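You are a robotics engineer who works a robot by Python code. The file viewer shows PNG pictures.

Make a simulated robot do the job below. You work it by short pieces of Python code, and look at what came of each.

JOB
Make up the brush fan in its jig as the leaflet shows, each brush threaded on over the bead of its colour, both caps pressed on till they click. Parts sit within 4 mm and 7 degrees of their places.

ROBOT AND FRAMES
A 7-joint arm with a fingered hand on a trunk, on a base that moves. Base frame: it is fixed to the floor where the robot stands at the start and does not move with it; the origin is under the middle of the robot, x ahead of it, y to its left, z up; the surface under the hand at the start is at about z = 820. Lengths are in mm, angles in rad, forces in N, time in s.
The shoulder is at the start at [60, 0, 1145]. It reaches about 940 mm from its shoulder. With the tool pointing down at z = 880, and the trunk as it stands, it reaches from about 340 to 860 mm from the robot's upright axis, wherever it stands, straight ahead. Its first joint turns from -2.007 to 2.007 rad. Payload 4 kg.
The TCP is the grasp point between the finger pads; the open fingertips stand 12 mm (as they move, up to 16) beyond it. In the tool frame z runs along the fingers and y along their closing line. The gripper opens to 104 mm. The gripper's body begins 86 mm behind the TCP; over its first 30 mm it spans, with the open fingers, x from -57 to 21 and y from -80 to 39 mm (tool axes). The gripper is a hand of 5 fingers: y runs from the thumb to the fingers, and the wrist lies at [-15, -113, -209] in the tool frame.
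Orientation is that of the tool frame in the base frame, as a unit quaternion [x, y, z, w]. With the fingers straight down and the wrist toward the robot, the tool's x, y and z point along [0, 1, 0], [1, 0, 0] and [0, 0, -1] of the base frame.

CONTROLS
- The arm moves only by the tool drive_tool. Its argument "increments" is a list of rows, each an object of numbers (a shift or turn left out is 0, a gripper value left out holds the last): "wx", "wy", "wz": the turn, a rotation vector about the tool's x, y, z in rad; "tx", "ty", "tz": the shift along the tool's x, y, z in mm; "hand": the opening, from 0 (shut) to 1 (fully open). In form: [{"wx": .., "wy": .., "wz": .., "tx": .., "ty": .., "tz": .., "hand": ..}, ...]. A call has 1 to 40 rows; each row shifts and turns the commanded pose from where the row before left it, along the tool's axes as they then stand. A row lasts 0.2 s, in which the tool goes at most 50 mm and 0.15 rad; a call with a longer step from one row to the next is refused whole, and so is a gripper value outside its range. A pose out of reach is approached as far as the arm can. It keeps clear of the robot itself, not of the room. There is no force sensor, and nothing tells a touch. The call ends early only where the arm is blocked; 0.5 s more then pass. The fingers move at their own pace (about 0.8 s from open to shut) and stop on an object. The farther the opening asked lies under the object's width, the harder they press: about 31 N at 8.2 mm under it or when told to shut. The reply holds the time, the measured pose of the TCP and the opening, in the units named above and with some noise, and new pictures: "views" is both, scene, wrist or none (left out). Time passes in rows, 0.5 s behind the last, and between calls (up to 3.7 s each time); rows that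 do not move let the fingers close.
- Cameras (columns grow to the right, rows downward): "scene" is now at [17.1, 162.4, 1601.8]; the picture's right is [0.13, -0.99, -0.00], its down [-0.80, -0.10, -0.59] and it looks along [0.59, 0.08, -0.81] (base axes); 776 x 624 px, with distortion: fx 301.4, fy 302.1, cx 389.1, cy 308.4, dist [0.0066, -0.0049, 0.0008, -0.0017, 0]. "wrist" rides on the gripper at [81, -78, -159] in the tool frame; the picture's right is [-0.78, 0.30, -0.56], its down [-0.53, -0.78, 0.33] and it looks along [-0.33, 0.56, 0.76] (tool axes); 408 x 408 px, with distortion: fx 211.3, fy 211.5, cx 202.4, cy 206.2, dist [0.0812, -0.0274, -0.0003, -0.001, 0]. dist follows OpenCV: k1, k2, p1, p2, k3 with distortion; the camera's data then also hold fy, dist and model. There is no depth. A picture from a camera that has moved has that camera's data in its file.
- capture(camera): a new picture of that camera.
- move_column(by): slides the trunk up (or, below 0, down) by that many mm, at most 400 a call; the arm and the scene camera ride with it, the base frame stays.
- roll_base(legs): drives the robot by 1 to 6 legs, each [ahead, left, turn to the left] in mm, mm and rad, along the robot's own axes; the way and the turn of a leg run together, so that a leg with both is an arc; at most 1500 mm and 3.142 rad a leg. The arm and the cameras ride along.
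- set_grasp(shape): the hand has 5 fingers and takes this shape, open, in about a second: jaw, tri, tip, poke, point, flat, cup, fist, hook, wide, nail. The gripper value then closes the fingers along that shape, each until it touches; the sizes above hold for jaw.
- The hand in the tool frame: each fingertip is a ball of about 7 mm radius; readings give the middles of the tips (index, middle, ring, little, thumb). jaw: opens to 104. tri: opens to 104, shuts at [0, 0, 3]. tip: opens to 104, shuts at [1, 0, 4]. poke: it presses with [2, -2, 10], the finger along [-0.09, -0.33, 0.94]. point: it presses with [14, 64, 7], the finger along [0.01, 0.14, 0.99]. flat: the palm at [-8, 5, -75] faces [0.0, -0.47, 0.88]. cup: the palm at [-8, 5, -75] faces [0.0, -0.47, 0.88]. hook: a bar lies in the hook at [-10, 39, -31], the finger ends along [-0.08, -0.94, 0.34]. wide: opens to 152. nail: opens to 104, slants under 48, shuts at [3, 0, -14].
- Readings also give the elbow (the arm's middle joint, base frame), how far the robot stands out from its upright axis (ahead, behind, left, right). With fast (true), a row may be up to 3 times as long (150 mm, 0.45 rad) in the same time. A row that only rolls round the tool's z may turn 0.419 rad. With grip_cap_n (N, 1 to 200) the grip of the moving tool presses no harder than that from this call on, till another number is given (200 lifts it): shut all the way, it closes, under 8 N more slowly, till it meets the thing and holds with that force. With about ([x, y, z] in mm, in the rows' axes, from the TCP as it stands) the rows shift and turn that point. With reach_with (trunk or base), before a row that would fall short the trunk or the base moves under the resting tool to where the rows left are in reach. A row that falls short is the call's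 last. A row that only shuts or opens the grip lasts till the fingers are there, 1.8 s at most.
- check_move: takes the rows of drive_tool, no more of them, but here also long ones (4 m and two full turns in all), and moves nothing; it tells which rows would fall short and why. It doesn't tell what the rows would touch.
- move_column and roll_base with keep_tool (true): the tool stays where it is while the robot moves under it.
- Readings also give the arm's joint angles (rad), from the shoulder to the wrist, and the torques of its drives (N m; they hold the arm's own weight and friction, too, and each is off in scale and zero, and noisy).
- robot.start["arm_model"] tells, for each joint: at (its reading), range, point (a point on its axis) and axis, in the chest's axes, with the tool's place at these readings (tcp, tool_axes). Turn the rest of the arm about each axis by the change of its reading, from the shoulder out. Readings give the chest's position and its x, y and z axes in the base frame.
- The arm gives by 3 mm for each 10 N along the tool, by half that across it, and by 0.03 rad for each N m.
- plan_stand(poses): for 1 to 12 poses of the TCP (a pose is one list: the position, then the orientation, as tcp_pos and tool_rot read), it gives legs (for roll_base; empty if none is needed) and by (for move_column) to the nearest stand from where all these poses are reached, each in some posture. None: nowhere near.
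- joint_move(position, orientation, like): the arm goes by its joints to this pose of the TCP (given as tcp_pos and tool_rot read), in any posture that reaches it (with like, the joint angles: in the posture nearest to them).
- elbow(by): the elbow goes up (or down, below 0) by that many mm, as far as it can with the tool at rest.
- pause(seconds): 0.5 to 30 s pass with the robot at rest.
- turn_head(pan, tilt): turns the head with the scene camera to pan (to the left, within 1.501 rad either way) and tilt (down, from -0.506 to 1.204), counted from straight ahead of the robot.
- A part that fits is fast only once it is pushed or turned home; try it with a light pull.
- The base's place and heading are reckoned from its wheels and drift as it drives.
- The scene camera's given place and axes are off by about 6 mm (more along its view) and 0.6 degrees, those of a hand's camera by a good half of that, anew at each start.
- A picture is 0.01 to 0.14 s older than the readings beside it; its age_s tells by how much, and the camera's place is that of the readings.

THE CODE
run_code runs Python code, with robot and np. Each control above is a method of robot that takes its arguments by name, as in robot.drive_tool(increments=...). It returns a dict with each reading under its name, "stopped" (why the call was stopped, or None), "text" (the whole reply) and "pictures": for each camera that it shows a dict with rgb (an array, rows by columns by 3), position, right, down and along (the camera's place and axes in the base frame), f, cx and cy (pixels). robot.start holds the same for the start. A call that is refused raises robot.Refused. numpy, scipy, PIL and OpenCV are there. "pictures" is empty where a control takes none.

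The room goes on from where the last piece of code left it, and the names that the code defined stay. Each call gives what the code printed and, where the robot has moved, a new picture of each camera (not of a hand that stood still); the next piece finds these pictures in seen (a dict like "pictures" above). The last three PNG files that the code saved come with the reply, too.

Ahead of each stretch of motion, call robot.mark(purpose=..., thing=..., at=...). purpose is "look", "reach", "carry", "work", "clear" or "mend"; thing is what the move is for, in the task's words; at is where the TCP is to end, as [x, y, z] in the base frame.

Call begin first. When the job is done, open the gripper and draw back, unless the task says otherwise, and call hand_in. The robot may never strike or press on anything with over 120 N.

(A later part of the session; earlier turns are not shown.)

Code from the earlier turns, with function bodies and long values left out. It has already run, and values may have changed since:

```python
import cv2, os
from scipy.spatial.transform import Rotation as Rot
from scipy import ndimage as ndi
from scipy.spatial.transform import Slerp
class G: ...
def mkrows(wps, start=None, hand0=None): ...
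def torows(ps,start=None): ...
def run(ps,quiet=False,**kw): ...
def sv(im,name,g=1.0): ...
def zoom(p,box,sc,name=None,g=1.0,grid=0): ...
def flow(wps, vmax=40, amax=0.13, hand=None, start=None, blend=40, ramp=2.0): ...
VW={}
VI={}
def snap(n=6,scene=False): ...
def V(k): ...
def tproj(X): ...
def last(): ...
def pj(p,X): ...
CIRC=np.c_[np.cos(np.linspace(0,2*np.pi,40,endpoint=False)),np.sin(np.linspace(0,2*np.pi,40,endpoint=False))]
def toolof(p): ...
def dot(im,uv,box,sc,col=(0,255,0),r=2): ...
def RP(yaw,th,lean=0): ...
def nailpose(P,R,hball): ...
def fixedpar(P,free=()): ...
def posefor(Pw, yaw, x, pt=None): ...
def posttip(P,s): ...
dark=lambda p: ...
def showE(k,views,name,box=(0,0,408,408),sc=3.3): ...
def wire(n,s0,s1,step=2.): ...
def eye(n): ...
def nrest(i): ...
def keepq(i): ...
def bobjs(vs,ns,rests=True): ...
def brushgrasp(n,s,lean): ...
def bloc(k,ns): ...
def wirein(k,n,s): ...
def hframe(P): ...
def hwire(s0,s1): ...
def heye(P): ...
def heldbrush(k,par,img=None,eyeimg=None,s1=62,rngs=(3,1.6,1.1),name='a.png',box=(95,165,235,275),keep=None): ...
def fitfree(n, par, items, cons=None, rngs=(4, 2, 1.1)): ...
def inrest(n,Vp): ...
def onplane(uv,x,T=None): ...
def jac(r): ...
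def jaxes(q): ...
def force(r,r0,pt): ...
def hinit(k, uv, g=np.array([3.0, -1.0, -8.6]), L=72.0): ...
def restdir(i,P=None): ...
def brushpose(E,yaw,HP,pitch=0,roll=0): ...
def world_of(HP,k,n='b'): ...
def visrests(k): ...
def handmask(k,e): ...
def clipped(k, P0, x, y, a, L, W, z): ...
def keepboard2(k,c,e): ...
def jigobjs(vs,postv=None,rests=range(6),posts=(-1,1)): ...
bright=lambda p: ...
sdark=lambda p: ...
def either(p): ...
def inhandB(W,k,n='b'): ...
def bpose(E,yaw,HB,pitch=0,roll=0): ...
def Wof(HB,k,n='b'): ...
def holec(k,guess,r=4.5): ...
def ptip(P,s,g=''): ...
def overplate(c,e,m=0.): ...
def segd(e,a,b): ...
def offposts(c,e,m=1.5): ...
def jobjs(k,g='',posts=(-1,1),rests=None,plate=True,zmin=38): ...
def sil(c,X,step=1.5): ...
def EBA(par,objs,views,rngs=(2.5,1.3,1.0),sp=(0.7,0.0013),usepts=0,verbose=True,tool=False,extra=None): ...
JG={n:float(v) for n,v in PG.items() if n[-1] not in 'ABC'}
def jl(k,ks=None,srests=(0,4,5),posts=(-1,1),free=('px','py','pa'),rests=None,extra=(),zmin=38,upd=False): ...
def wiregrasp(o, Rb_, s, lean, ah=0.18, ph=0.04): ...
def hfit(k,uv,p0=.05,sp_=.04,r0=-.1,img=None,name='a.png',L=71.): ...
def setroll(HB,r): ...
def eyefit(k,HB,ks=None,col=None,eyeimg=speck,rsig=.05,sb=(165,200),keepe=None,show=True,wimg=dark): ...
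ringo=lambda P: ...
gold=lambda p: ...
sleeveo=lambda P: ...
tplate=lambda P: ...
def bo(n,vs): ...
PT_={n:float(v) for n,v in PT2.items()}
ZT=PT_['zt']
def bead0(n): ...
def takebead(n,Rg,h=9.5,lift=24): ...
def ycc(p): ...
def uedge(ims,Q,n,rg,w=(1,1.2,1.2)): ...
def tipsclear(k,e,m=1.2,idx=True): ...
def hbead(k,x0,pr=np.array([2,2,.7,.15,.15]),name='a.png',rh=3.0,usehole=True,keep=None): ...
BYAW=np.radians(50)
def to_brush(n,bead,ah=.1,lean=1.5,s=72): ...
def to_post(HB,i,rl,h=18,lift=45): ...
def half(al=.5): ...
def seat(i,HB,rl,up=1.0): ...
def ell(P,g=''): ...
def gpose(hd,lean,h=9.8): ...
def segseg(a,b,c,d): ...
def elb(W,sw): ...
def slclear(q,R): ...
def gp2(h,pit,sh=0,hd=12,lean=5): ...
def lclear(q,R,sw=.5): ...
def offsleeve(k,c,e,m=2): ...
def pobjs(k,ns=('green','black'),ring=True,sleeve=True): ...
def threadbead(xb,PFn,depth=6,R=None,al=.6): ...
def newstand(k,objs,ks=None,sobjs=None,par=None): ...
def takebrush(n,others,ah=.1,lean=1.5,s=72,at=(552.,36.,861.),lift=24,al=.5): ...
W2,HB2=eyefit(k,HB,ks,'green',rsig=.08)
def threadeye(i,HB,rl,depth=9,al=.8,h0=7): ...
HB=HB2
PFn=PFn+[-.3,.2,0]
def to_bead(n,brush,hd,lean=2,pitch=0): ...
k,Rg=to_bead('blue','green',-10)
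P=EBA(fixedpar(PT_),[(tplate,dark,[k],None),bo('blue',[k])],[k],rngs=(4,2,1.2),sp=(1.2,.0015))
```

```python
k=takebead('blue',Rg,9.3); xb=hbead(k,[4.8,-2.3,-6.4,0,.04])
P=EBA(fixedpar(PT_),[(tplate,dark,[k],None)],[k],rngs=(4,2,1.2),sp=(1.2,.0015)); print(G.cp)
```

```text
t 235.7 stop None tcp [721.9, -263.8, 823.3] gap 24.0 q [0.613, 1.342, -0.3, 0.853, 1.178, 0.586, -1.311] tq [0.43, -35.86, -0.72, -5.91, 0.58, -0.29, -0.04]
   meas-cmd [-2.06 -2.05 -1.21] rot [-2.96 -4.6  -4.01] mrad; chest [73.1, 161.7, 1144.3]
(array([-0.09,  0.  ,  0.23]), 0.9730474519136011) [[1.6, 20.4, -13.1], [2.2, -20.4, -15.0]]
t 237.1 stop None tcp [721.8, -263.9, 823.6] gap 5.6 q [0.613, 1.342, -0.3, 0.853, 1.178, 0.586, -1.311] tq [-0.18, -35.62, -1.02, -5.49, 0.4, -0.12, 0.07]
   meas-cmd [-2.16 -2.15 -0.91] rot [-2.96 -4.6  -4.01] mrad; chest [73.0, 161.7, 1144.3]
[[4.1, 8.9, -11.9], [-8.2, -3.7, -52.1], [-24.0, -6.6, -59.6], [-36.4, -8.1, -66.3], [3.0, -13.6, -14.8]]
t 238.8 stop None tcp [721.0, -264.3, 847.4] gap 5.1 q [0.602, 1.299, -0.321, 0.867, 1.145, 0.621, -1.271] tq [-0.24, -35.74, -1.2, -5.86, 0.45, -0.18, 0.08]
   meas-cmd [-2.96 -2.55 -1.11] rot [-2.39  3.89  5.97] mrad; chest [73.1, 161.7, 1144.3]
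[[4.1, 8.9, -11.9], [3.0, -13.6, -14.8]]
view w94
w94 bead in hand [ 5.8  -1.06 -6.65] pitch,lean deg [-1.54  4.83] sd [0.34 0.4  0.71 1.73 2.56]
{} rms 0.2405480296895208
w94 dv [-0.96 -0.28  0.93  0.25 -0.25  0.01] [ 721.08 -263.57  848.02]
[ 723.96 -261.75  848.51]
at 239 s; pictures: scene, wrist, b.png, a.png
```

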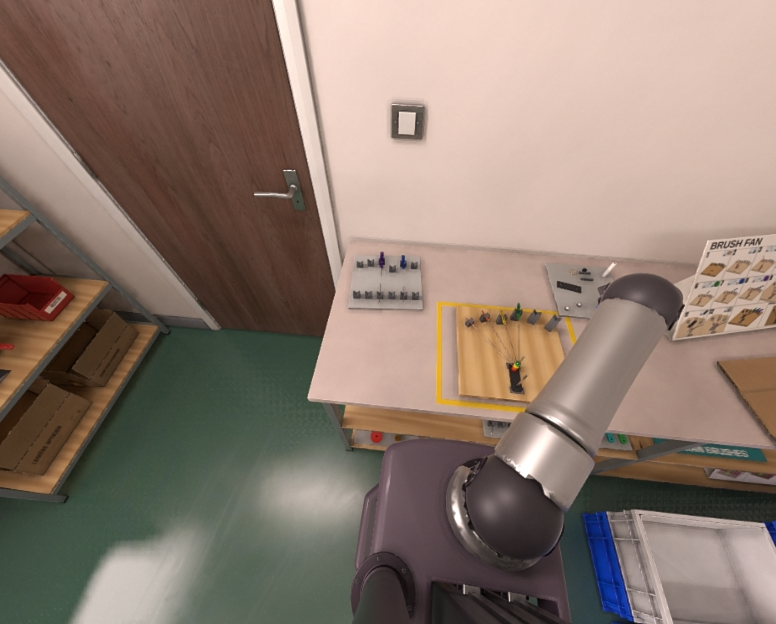

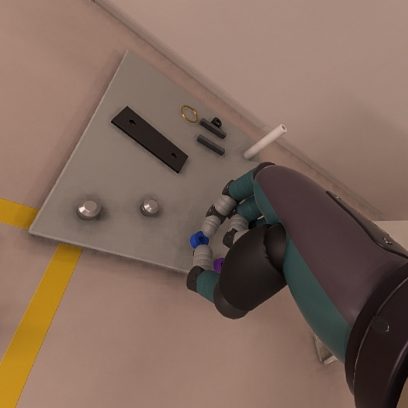

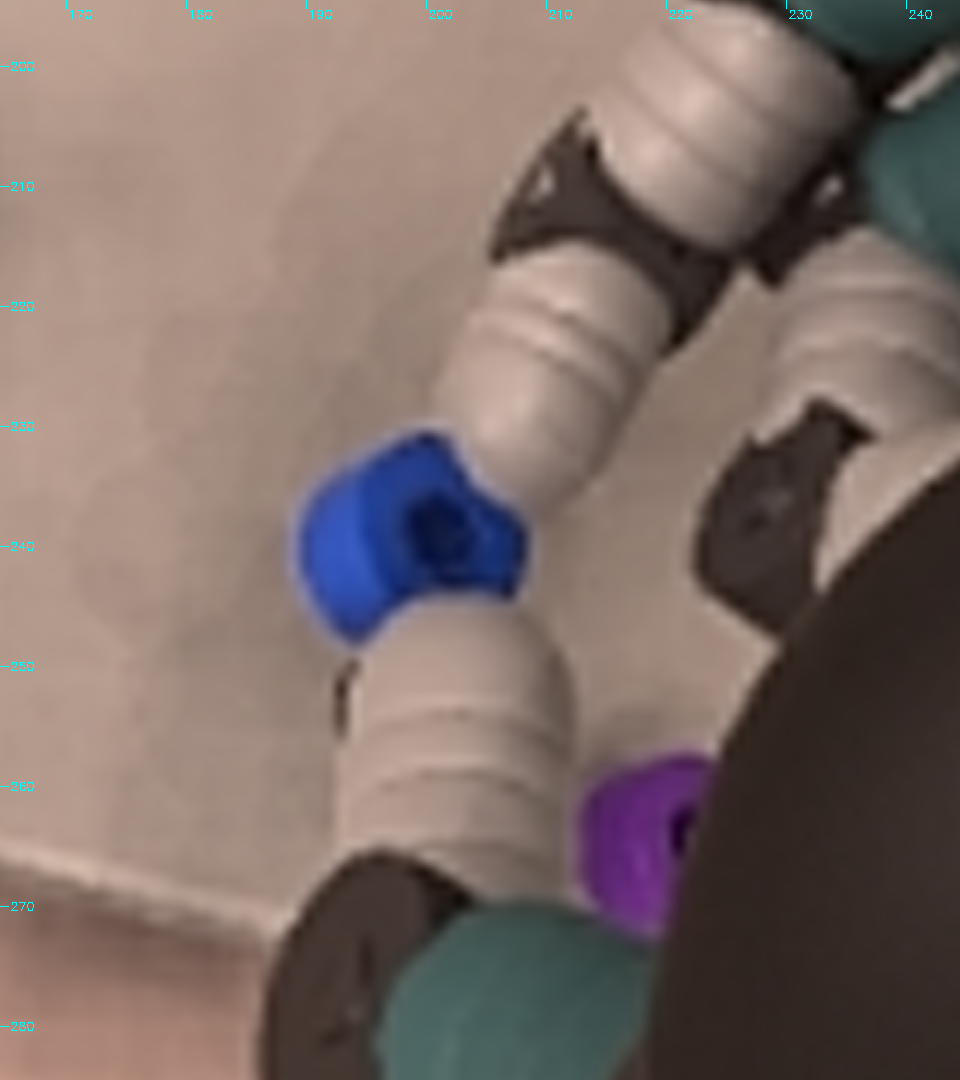

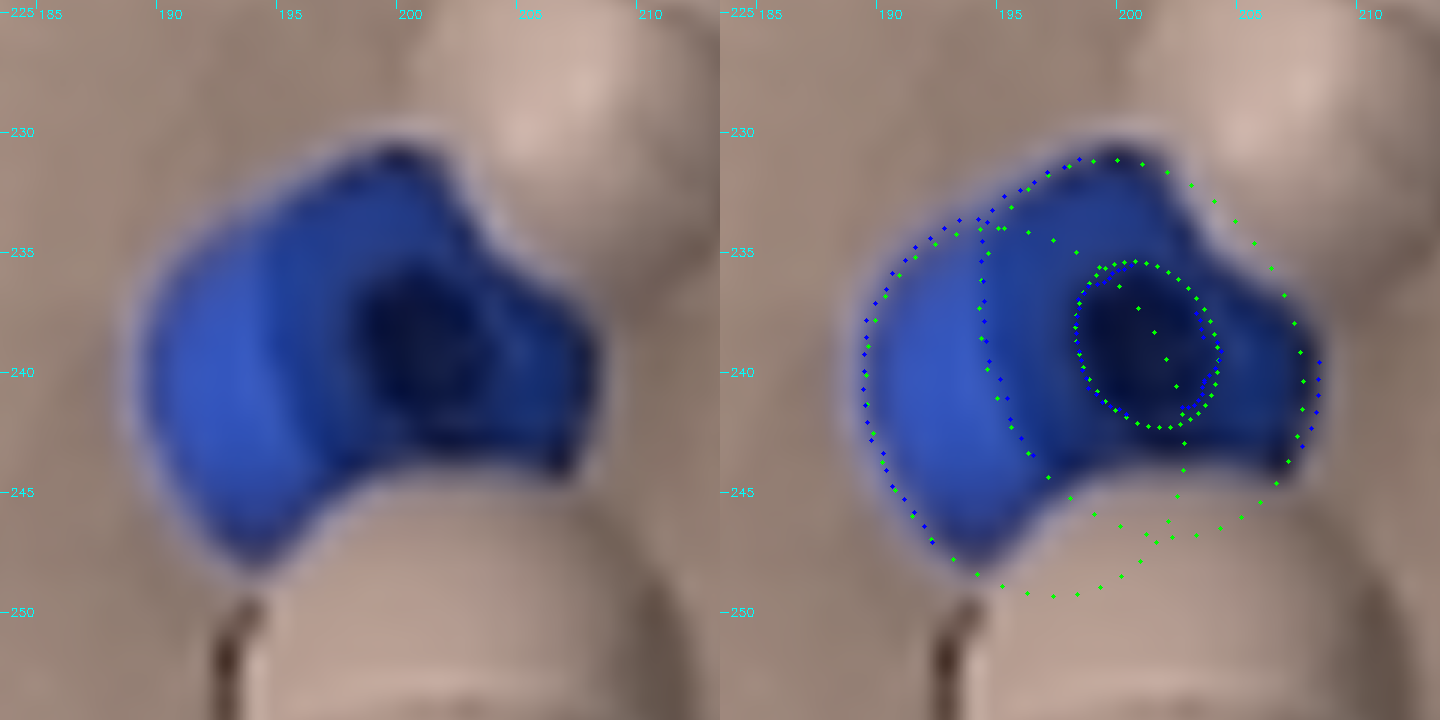

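```python
def bead_to_post(xb,via=None,yaw=BYAW,h=16):
    half(.7); PFn=posttip(JG,1); q,Rq=posefor(PFn+[0,0,h],yaw,xb); p0=G.cp.copy(); R0_=G.cR.copy(); Rm=Slerp([0,1],Rot.from_matrix([R0_,Rq]))
    ps=flow([(p0+[-8,8,50],R0_),(np.r_[p0[:2]+(q-p0)[:2]*.3,950],Rm(.35).as_matrix()),(q+[35,-40,28],Rq),(q,Rq)],vmax=36,blend=28,ramp=3)
    t=robot.check_move(increments=torows(ps))['text']; assert t.startswith('every'),t
    run(ps); snap(n=8,scene=True); k=last(); print(G.last['fingertips'][::4])
    xb2=hbead(k,xb); VI[k]['mask']=[((198,241),(198,241),12)]; P=jl(k,zmin=28); showE(k,[k],'b.png'); p,R=toolof(V(k)); print('bead',p+R@xb2[:3]); return xb2,P
xb[3]*=.6; xb[4]*=.8
xb2,P=bead_to_post(xb)
```

```text
t 242.5 stop None tcp [485.1, 23.1, 925.4] gap 0.0 q [0.691, 0.62, -0.04, 1.995, 1.038, 0.894, -2.417] tq [0.31, -21.26, 0.37, -2.82, 0.49, 0.67, -0.03]
   meas-cmd [-0.38  1.14 -1.61] rot [-0.79  0.13  0.89] mrad; chest [72.0, 163.3, 1144.3]
view w95
[[4.5, 3.4, -14.2], [2.2, -8.5, -14.8]]
w95 bead in hand [ 6.78 -0.17 -6.68] pitch,lean deg [-6.5   6.67] sd [0.34 0.43 0.69 3.02 5.14]
tcp [485.39  23.16 925.54] -cmd [-0.09  1.19 -1.47] dv [-1.27 -0.66 -0.66  0.14  0.11 -0.61] {'px': np.float64(0.289), 'py': np.float64(-0.291), 'pa': np.float64(-0.01)} rms 0.50 far post [480.44  23.93 917.67]
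bead [479.89  26.96 932.32]
at 242 s; pictures: scene, wrist, a.png, b.png
```

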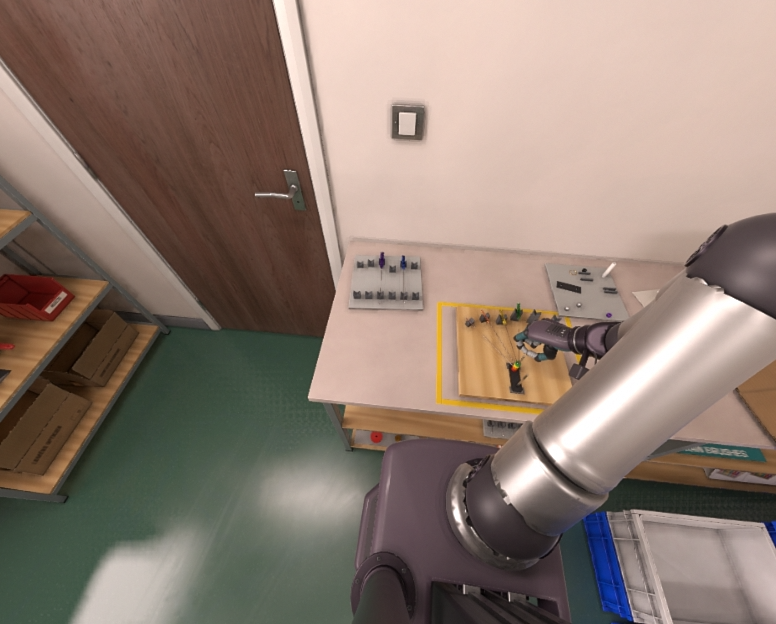

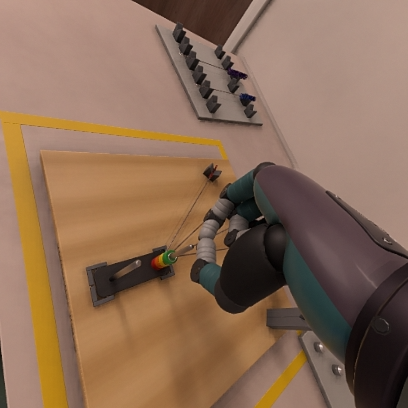

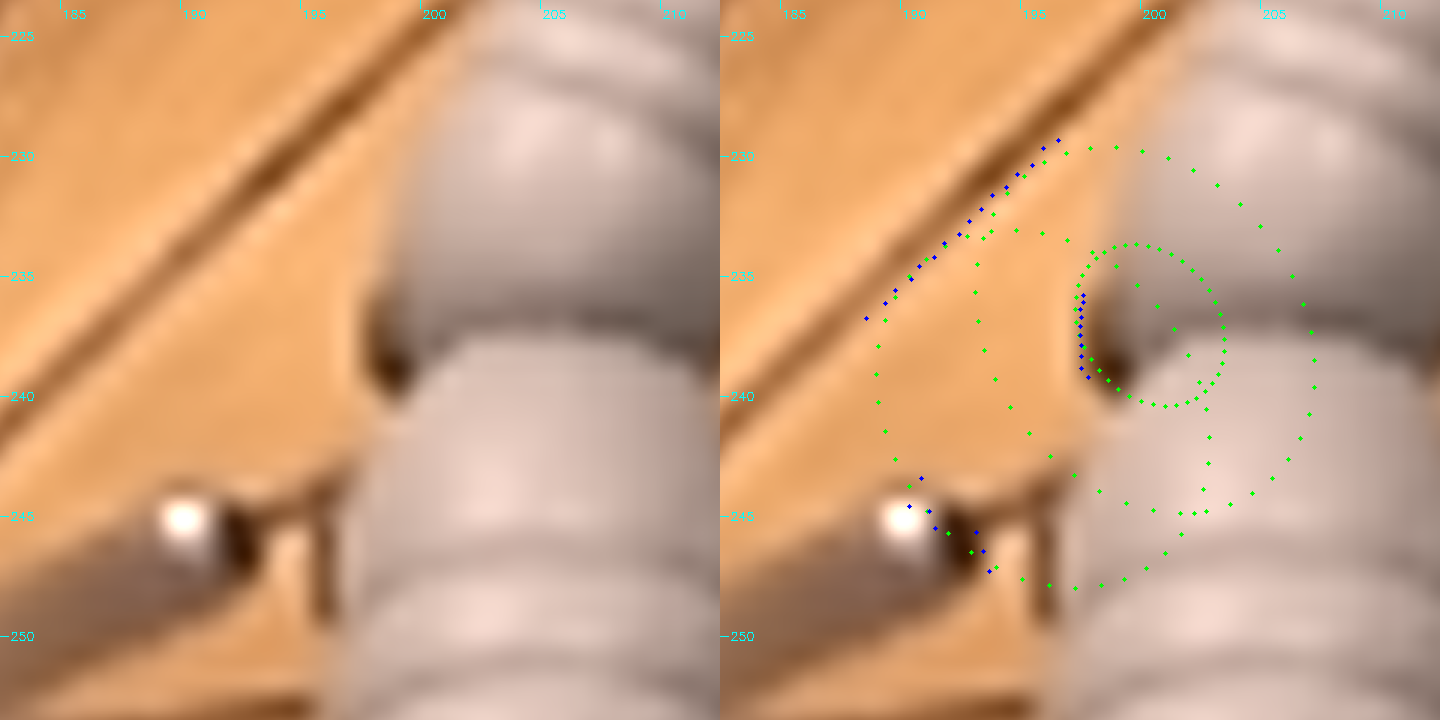

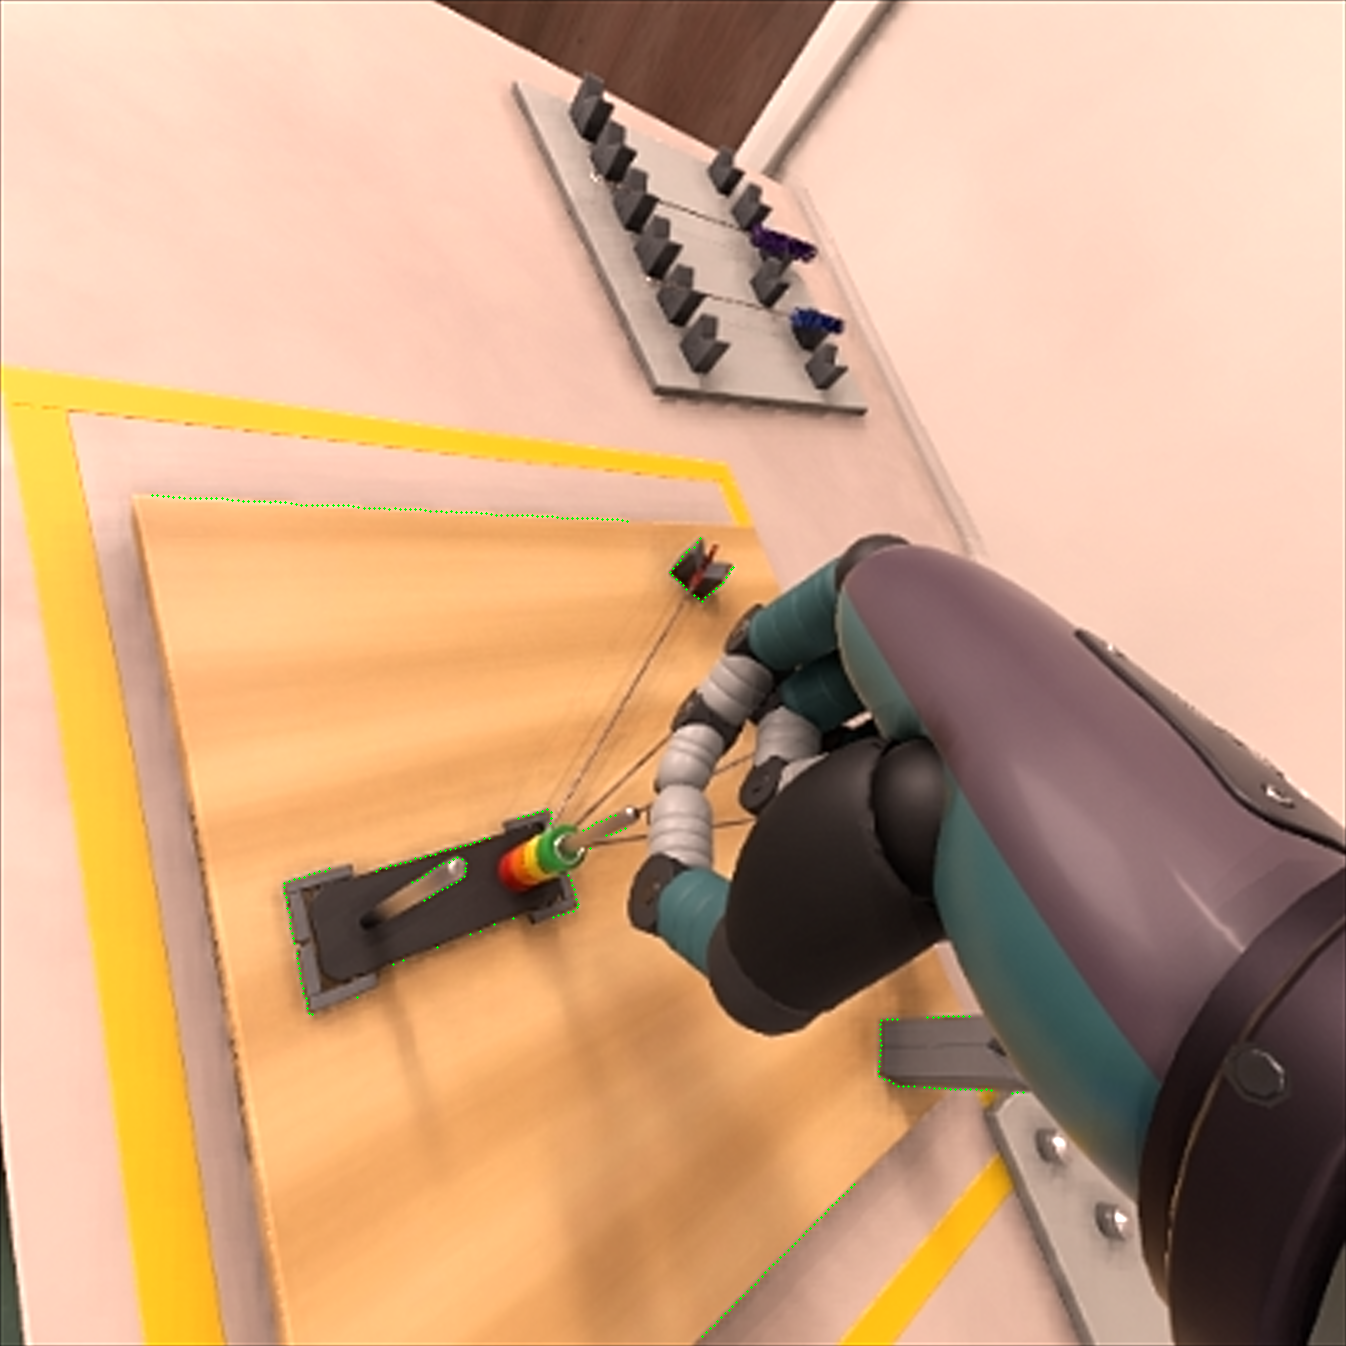

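```python
snap(n=8,scene=True); k=last(); ks='s'+k[1:]
im=VW[ks]['rgbf']; b=im[...,2]-.5*(im[...,0]+im[...,1])
lab,n_=ndi.label(b>12)
for j,s_ in enumerate(ndi.find_objects(lab)):
    m=lab[s_]==j+1
    if m.sum()<200: print(ndi.center_of_mass(lab==j+1)[::-1],m.sum(),b[s_].max())
sv(zoom(VW[ks],(400,230,720,460),5,None,1.1,20),'a.png'); sv(zoom(VW[k],(200,280,408,408),7,None,1.5,20),'b.png')
```

```text
view w96
(np.float64(381.5), np.float64(260.3809523809524)) 42 30.4375
(np.float64(402.84313725490193), np.float64(262.70588235294116)) 51 42.1875
(np.float64(608.75), np.float64(314.75)) 20 44.375
(np.float64(520.0833333333334), np.float64(336.0833333333333)) 12 14.8125
(np.float64(541.5), np.float64(356.2)) 10 13.875
(np.float64(709.5), np.float64(445.0)) 4 12.3125
(np.float64(719.1111111111111), np.float64(445.8888888888889)) 9 14.3125
(np.float64(730.6666666666666), np.float64(447.3333333333333)) 9 13.9375
(np.float64(752.858064516129), np.float64(453.43870967741935)) 155 19.625
(np.float64(704.0), np.float64(453.0)) 1 12.125
(np.float64(770.8140703517588), np.float64(529.4522613065327)) 199 120.9375
(np.float64(578.0), np.float64(534.0)) 1 12.1875
(np.float64(579.0), np.float64(535.0)) 1 12.0625
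(np.float64(589.0), np.float64(573.5)) 4 12.125
(np.float64(591.9026548672566), np.float64(600.5132743362832)) 113 14.5625
(np.float64(586.969696969697), np.float64(621.939393939394)) 33 13.0625
at 242 s; pictures: a.png, b.png
```

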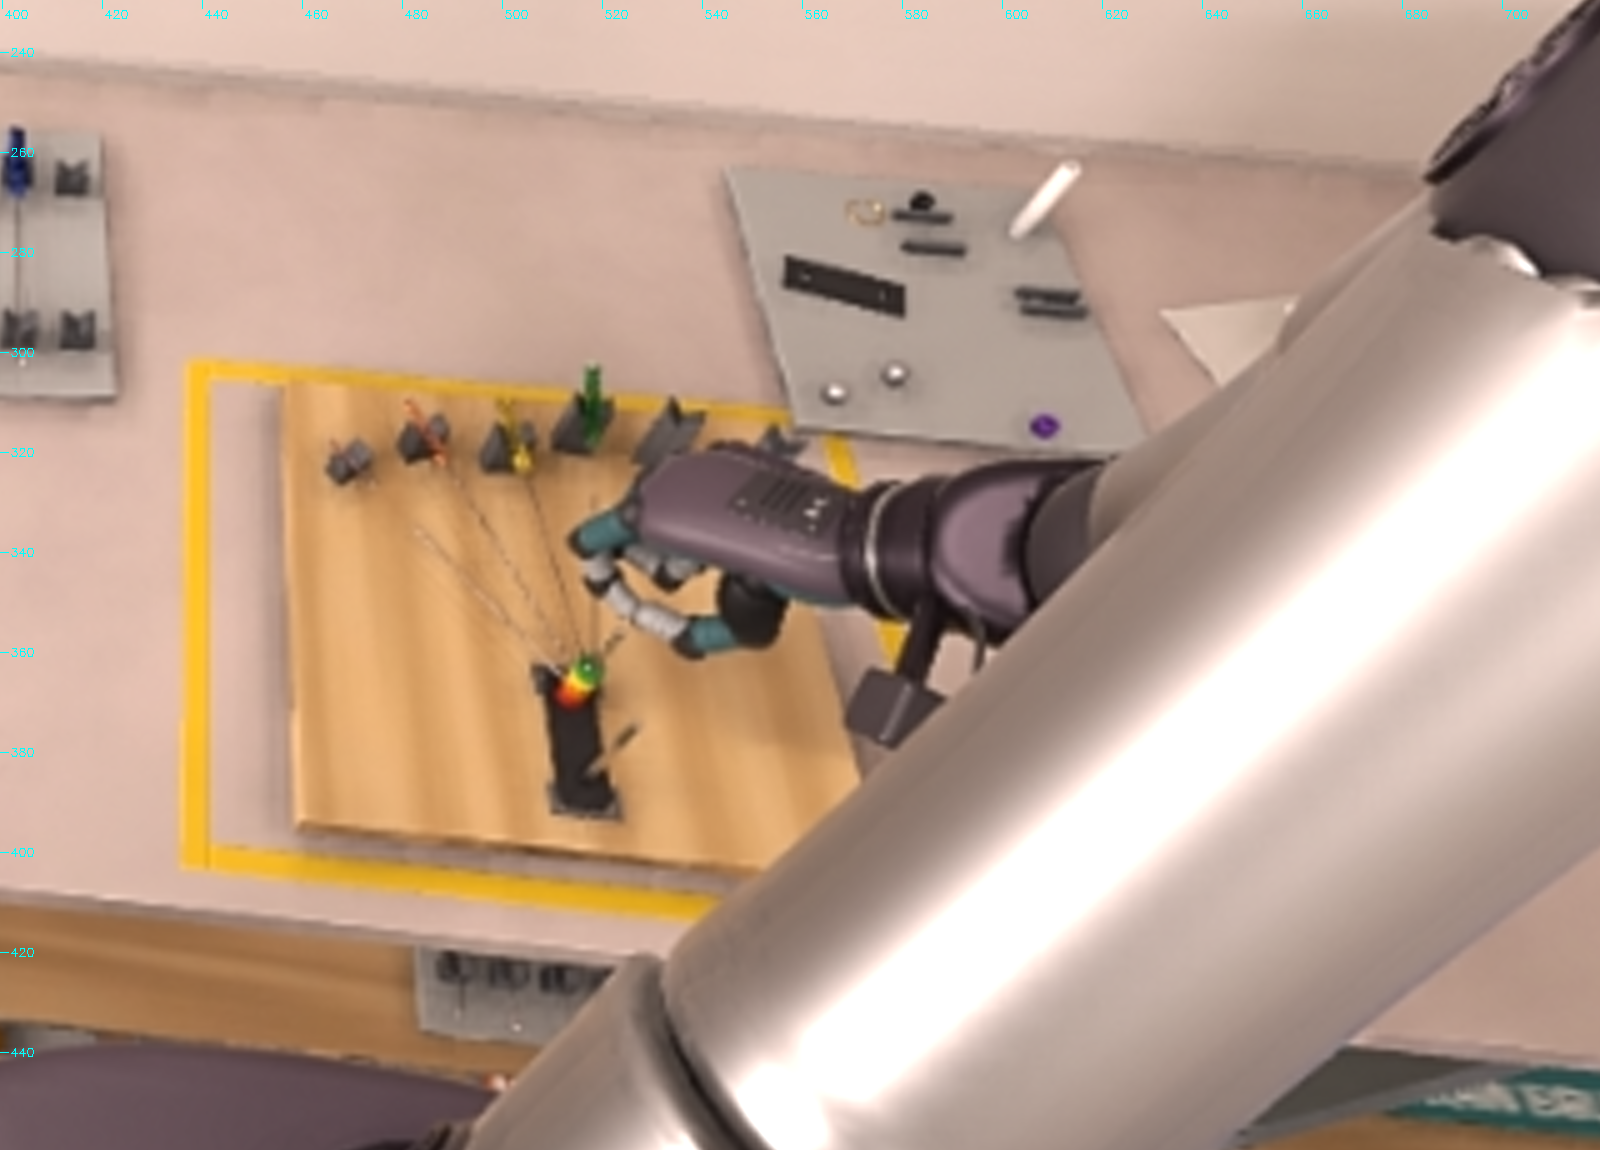

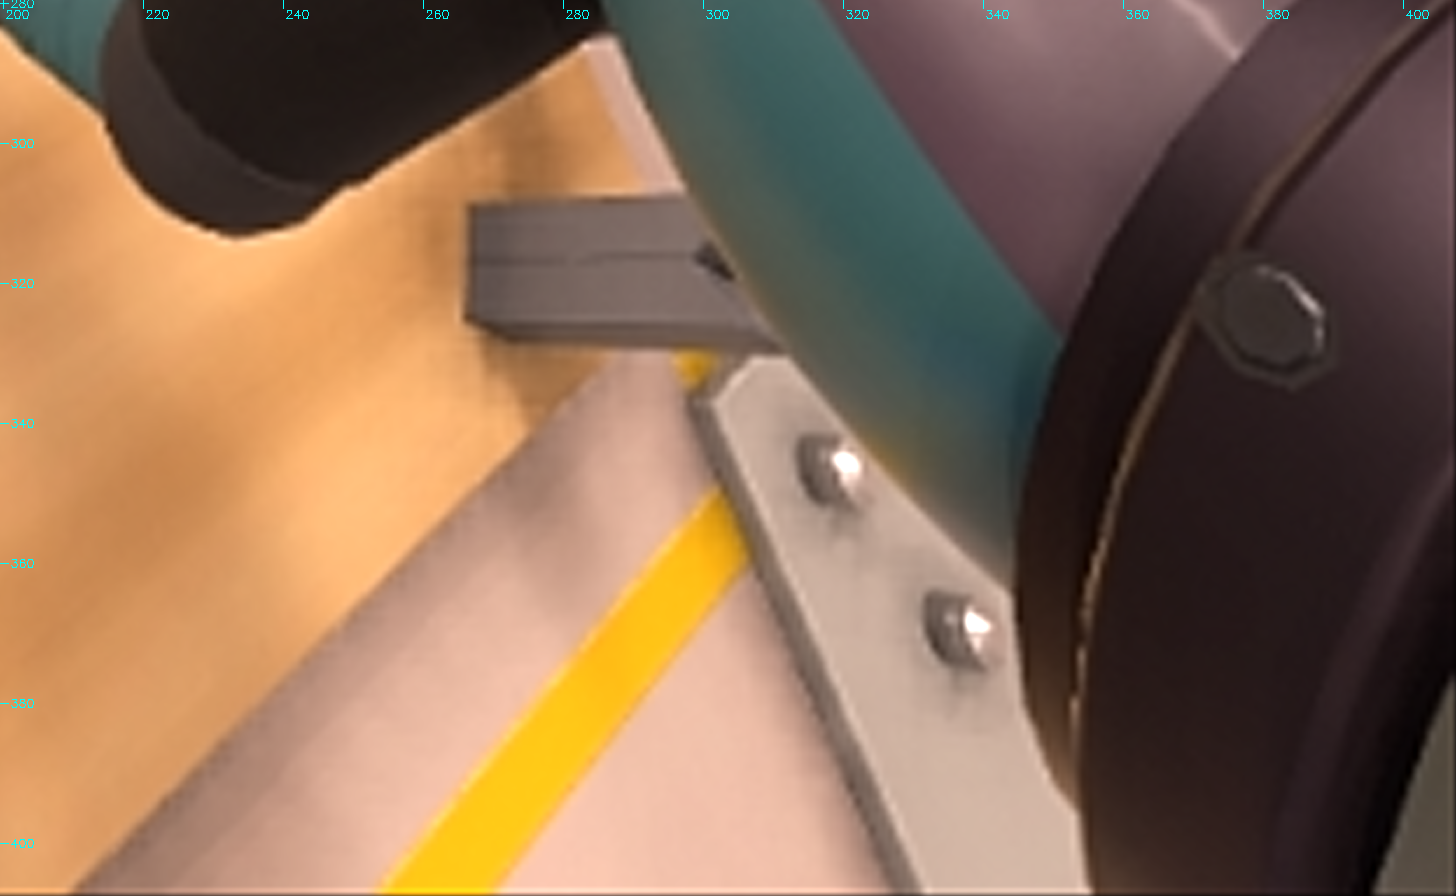

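```python
a=VW[ks]['rgbf']; out=[]
for q in ('s92','s87','s83'):
    b=VW[q]['rgbf']; d=np.abs(ndi.gaussian_filter(a,(.7,.7,0))-ndi.gaussian_filter(b,(.7,.7,0))*a.mean()/b.mean()).sum(2); out.append(d)
d=np.min(out,0); sv(cv2.resize(np.clip(d*3,0,255).astype(np.uint8),None,fx=2,fy=2),'a.png')
sv(zoom(VW[ks],(0,200,776,624),2.1,None,1.3,50),'b.png')
im=VW[k]['rgbf']; b=im[...,2]-.5*(im[...,0]+im[...,1]); lab,n_=ndi.label(b>15)
for j,s_ in enumerate(ndi.find_objects(lab)): print(np.round(ndi.center_of_mass(lab==j+1)[::-1]),(lab==j+1).sum(),b[s_].max())
```

```text
[235.  73.] 10 16.5625
[246.  97.] 47 31.875
at 242 s; pictures: a.png, b.png
```

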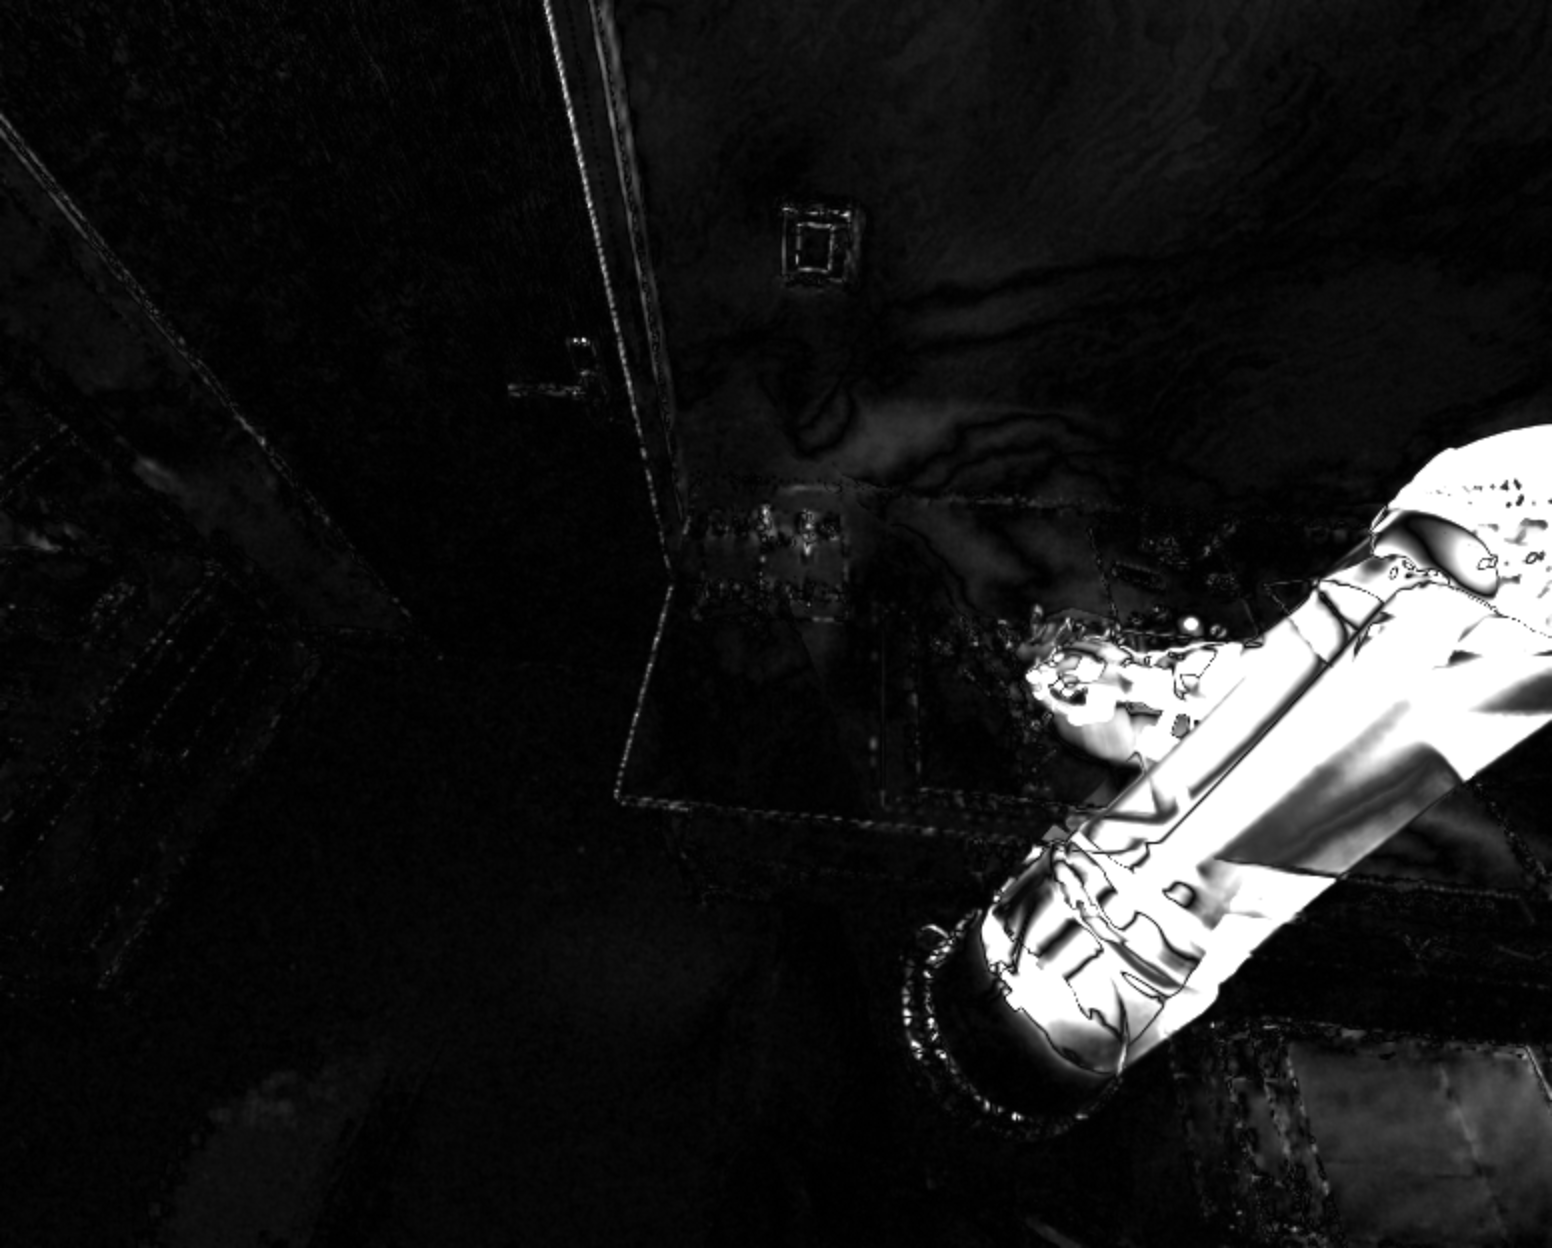

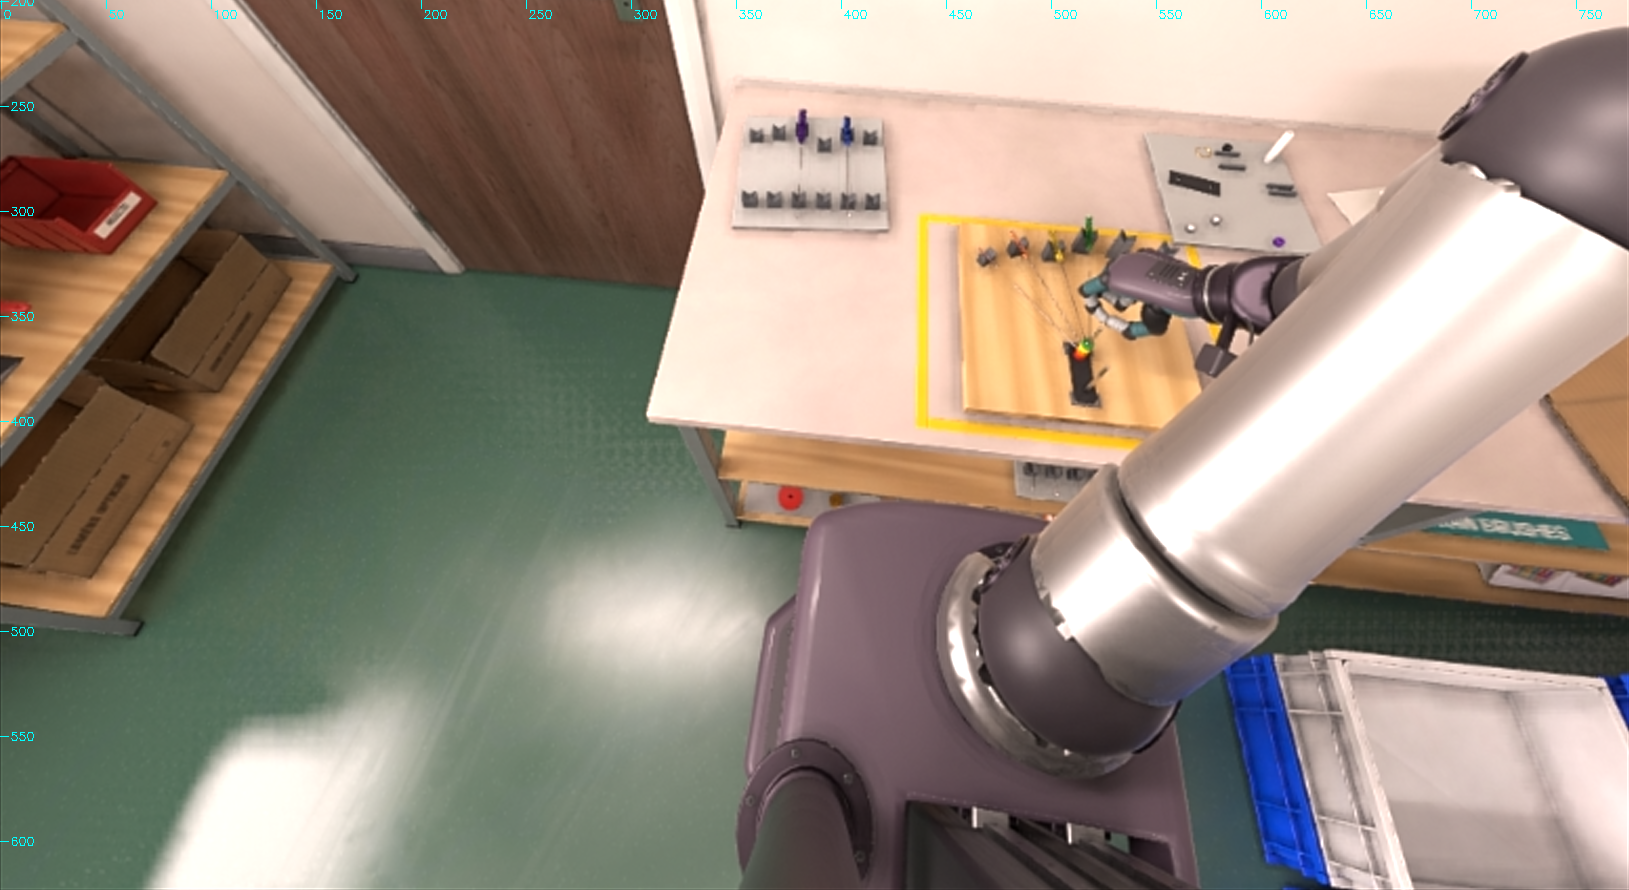

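```python
half(.6); p0=G.cp.copy(); q=np.array([520.,200.,985.]); Rq=RP(np.radians(35),0,0)
robot.mark(purpose='mend',thing='blue bead',at=[float(v) for v in q])
run(flow([(p0+[0,15,35],None,0),(q,Rq,.24)],vmax=40,blend=20,ramp=2.5))
snap(n=8,scene=True); k=last(); ks='s'+k[1:]
sv(zoom(VW[ks],(450,240,776,470),5,None,1.1,20),'a.png')
im=VW[ks]['rgbf']; b=im[...,2]-.5*(im[...,0]+im[...,1]); lab,n_=ndi.label(b>22)
for j,s_ in enumerate(ndi.find_objects(lab)):
    if (lab==j+1).sum()<100: print(np.round(ndi.center_of_mass(lab==j+1)[::-1],1),(lab==j+1).sum(),b[s_].max())
```

```text
t 244.6 stop None tcp [519.3, 200.5, 985.9] gap 24.7 q [0.26, 0.295, 0.131, 2.229, 1.293, 0.396, -1.916] tq [-0.27, -15.74, 0.64, -4.02, 0.27, 0.37, 0.09]
   meas-cmd [-0.7  0.5  0.9] rot [-2.7  -0.85 -4.93] mrad; chest [71.8, 163.1, 1145.8]
view w97
[381.3 260.8] 18 33.3125
[403.  263.3] 27 50.5625
[563.8 530.6] 52 31.75
[615.1 622.2] 30 83.375
at 245 s; pictures: scene, wrist, a.png
```

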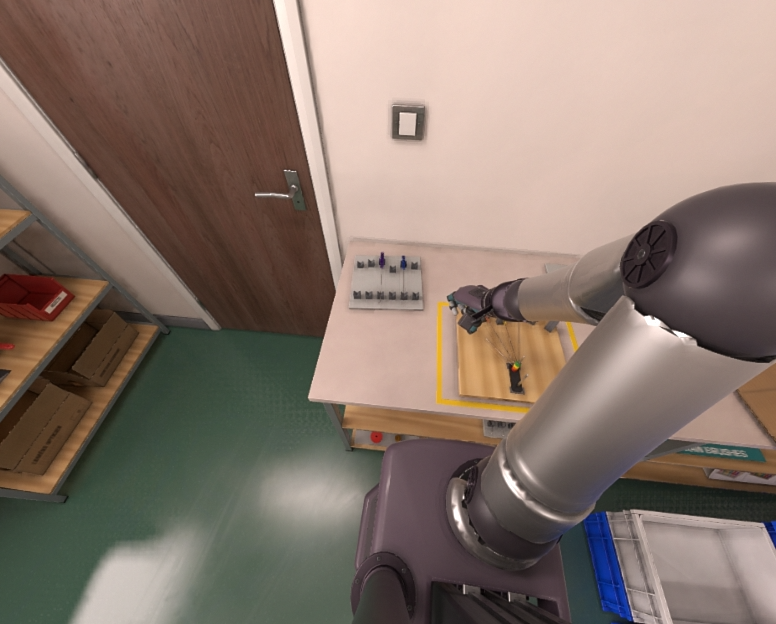

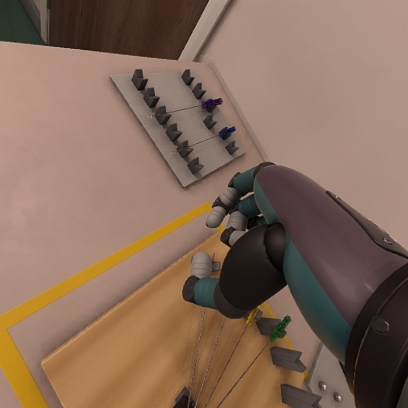

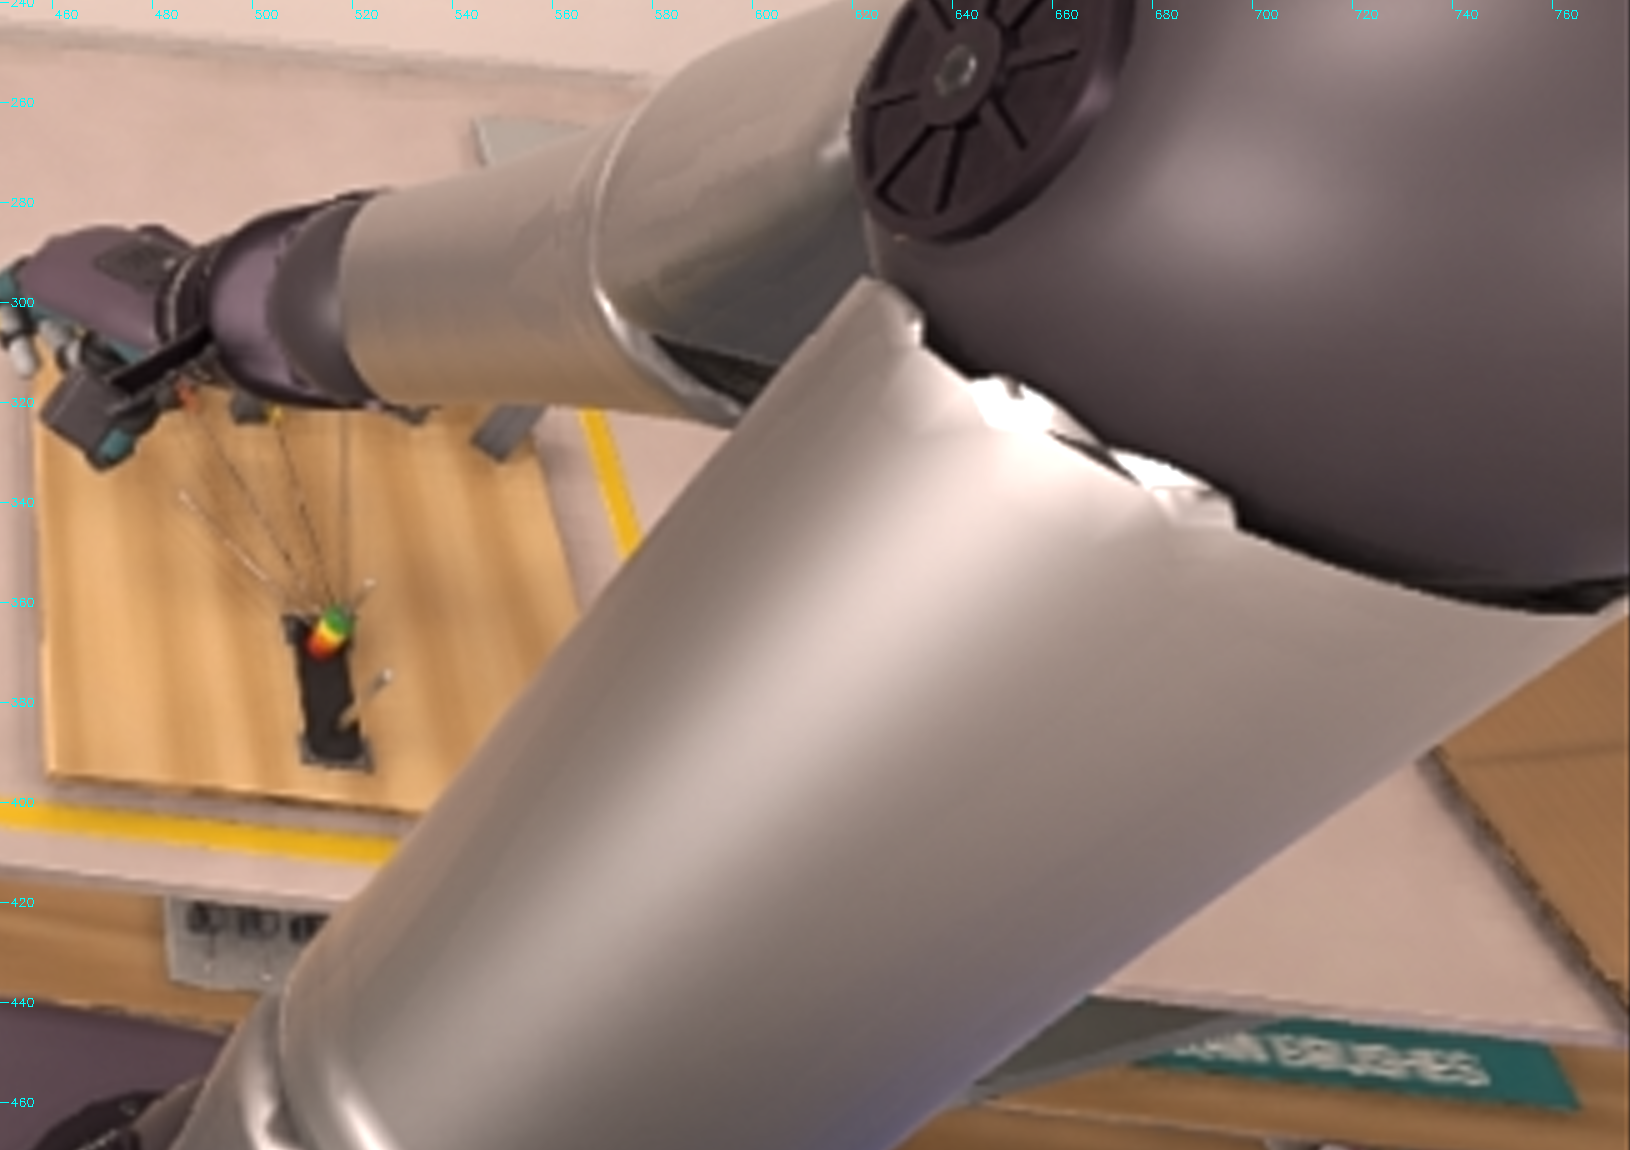

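```python
ims=[]
for q in ('s96','w96','s97','w97'):
    c=V(q); c['rgbf']=VW[q]['rgbf']; a,b=np.meshgrid(np.arange(800)+.5,np.arange(500)+.5); X=np.stack([1020-b*1.4,450-a*1.4,np.full(a.shape,824.)],-1).reshape(-1,3)
    uv=pj(c,X).reshape(500,800,2).astype(np.float32); im=cv2.remap(c['rgbf'].astype(np.float32),uv[...,0],uv[...,1],cv2.INTER_CUBIC)
    d=X-c['position']; im[((d@c['along'])/np.linalg.norm(d,axis=1)<.5).reshape(500,800)]=0; ims.append(im)
sv(np.vstack([np.hstack(ims[:2]),np.hstack(ims[2:])]),'a.png',1.3)
sv(zoom(VW['w97'],(200,280,408,408),7,None,1.5,20),'b.png')
```

```text
at 245 s; pictures: a.png, b.png
```

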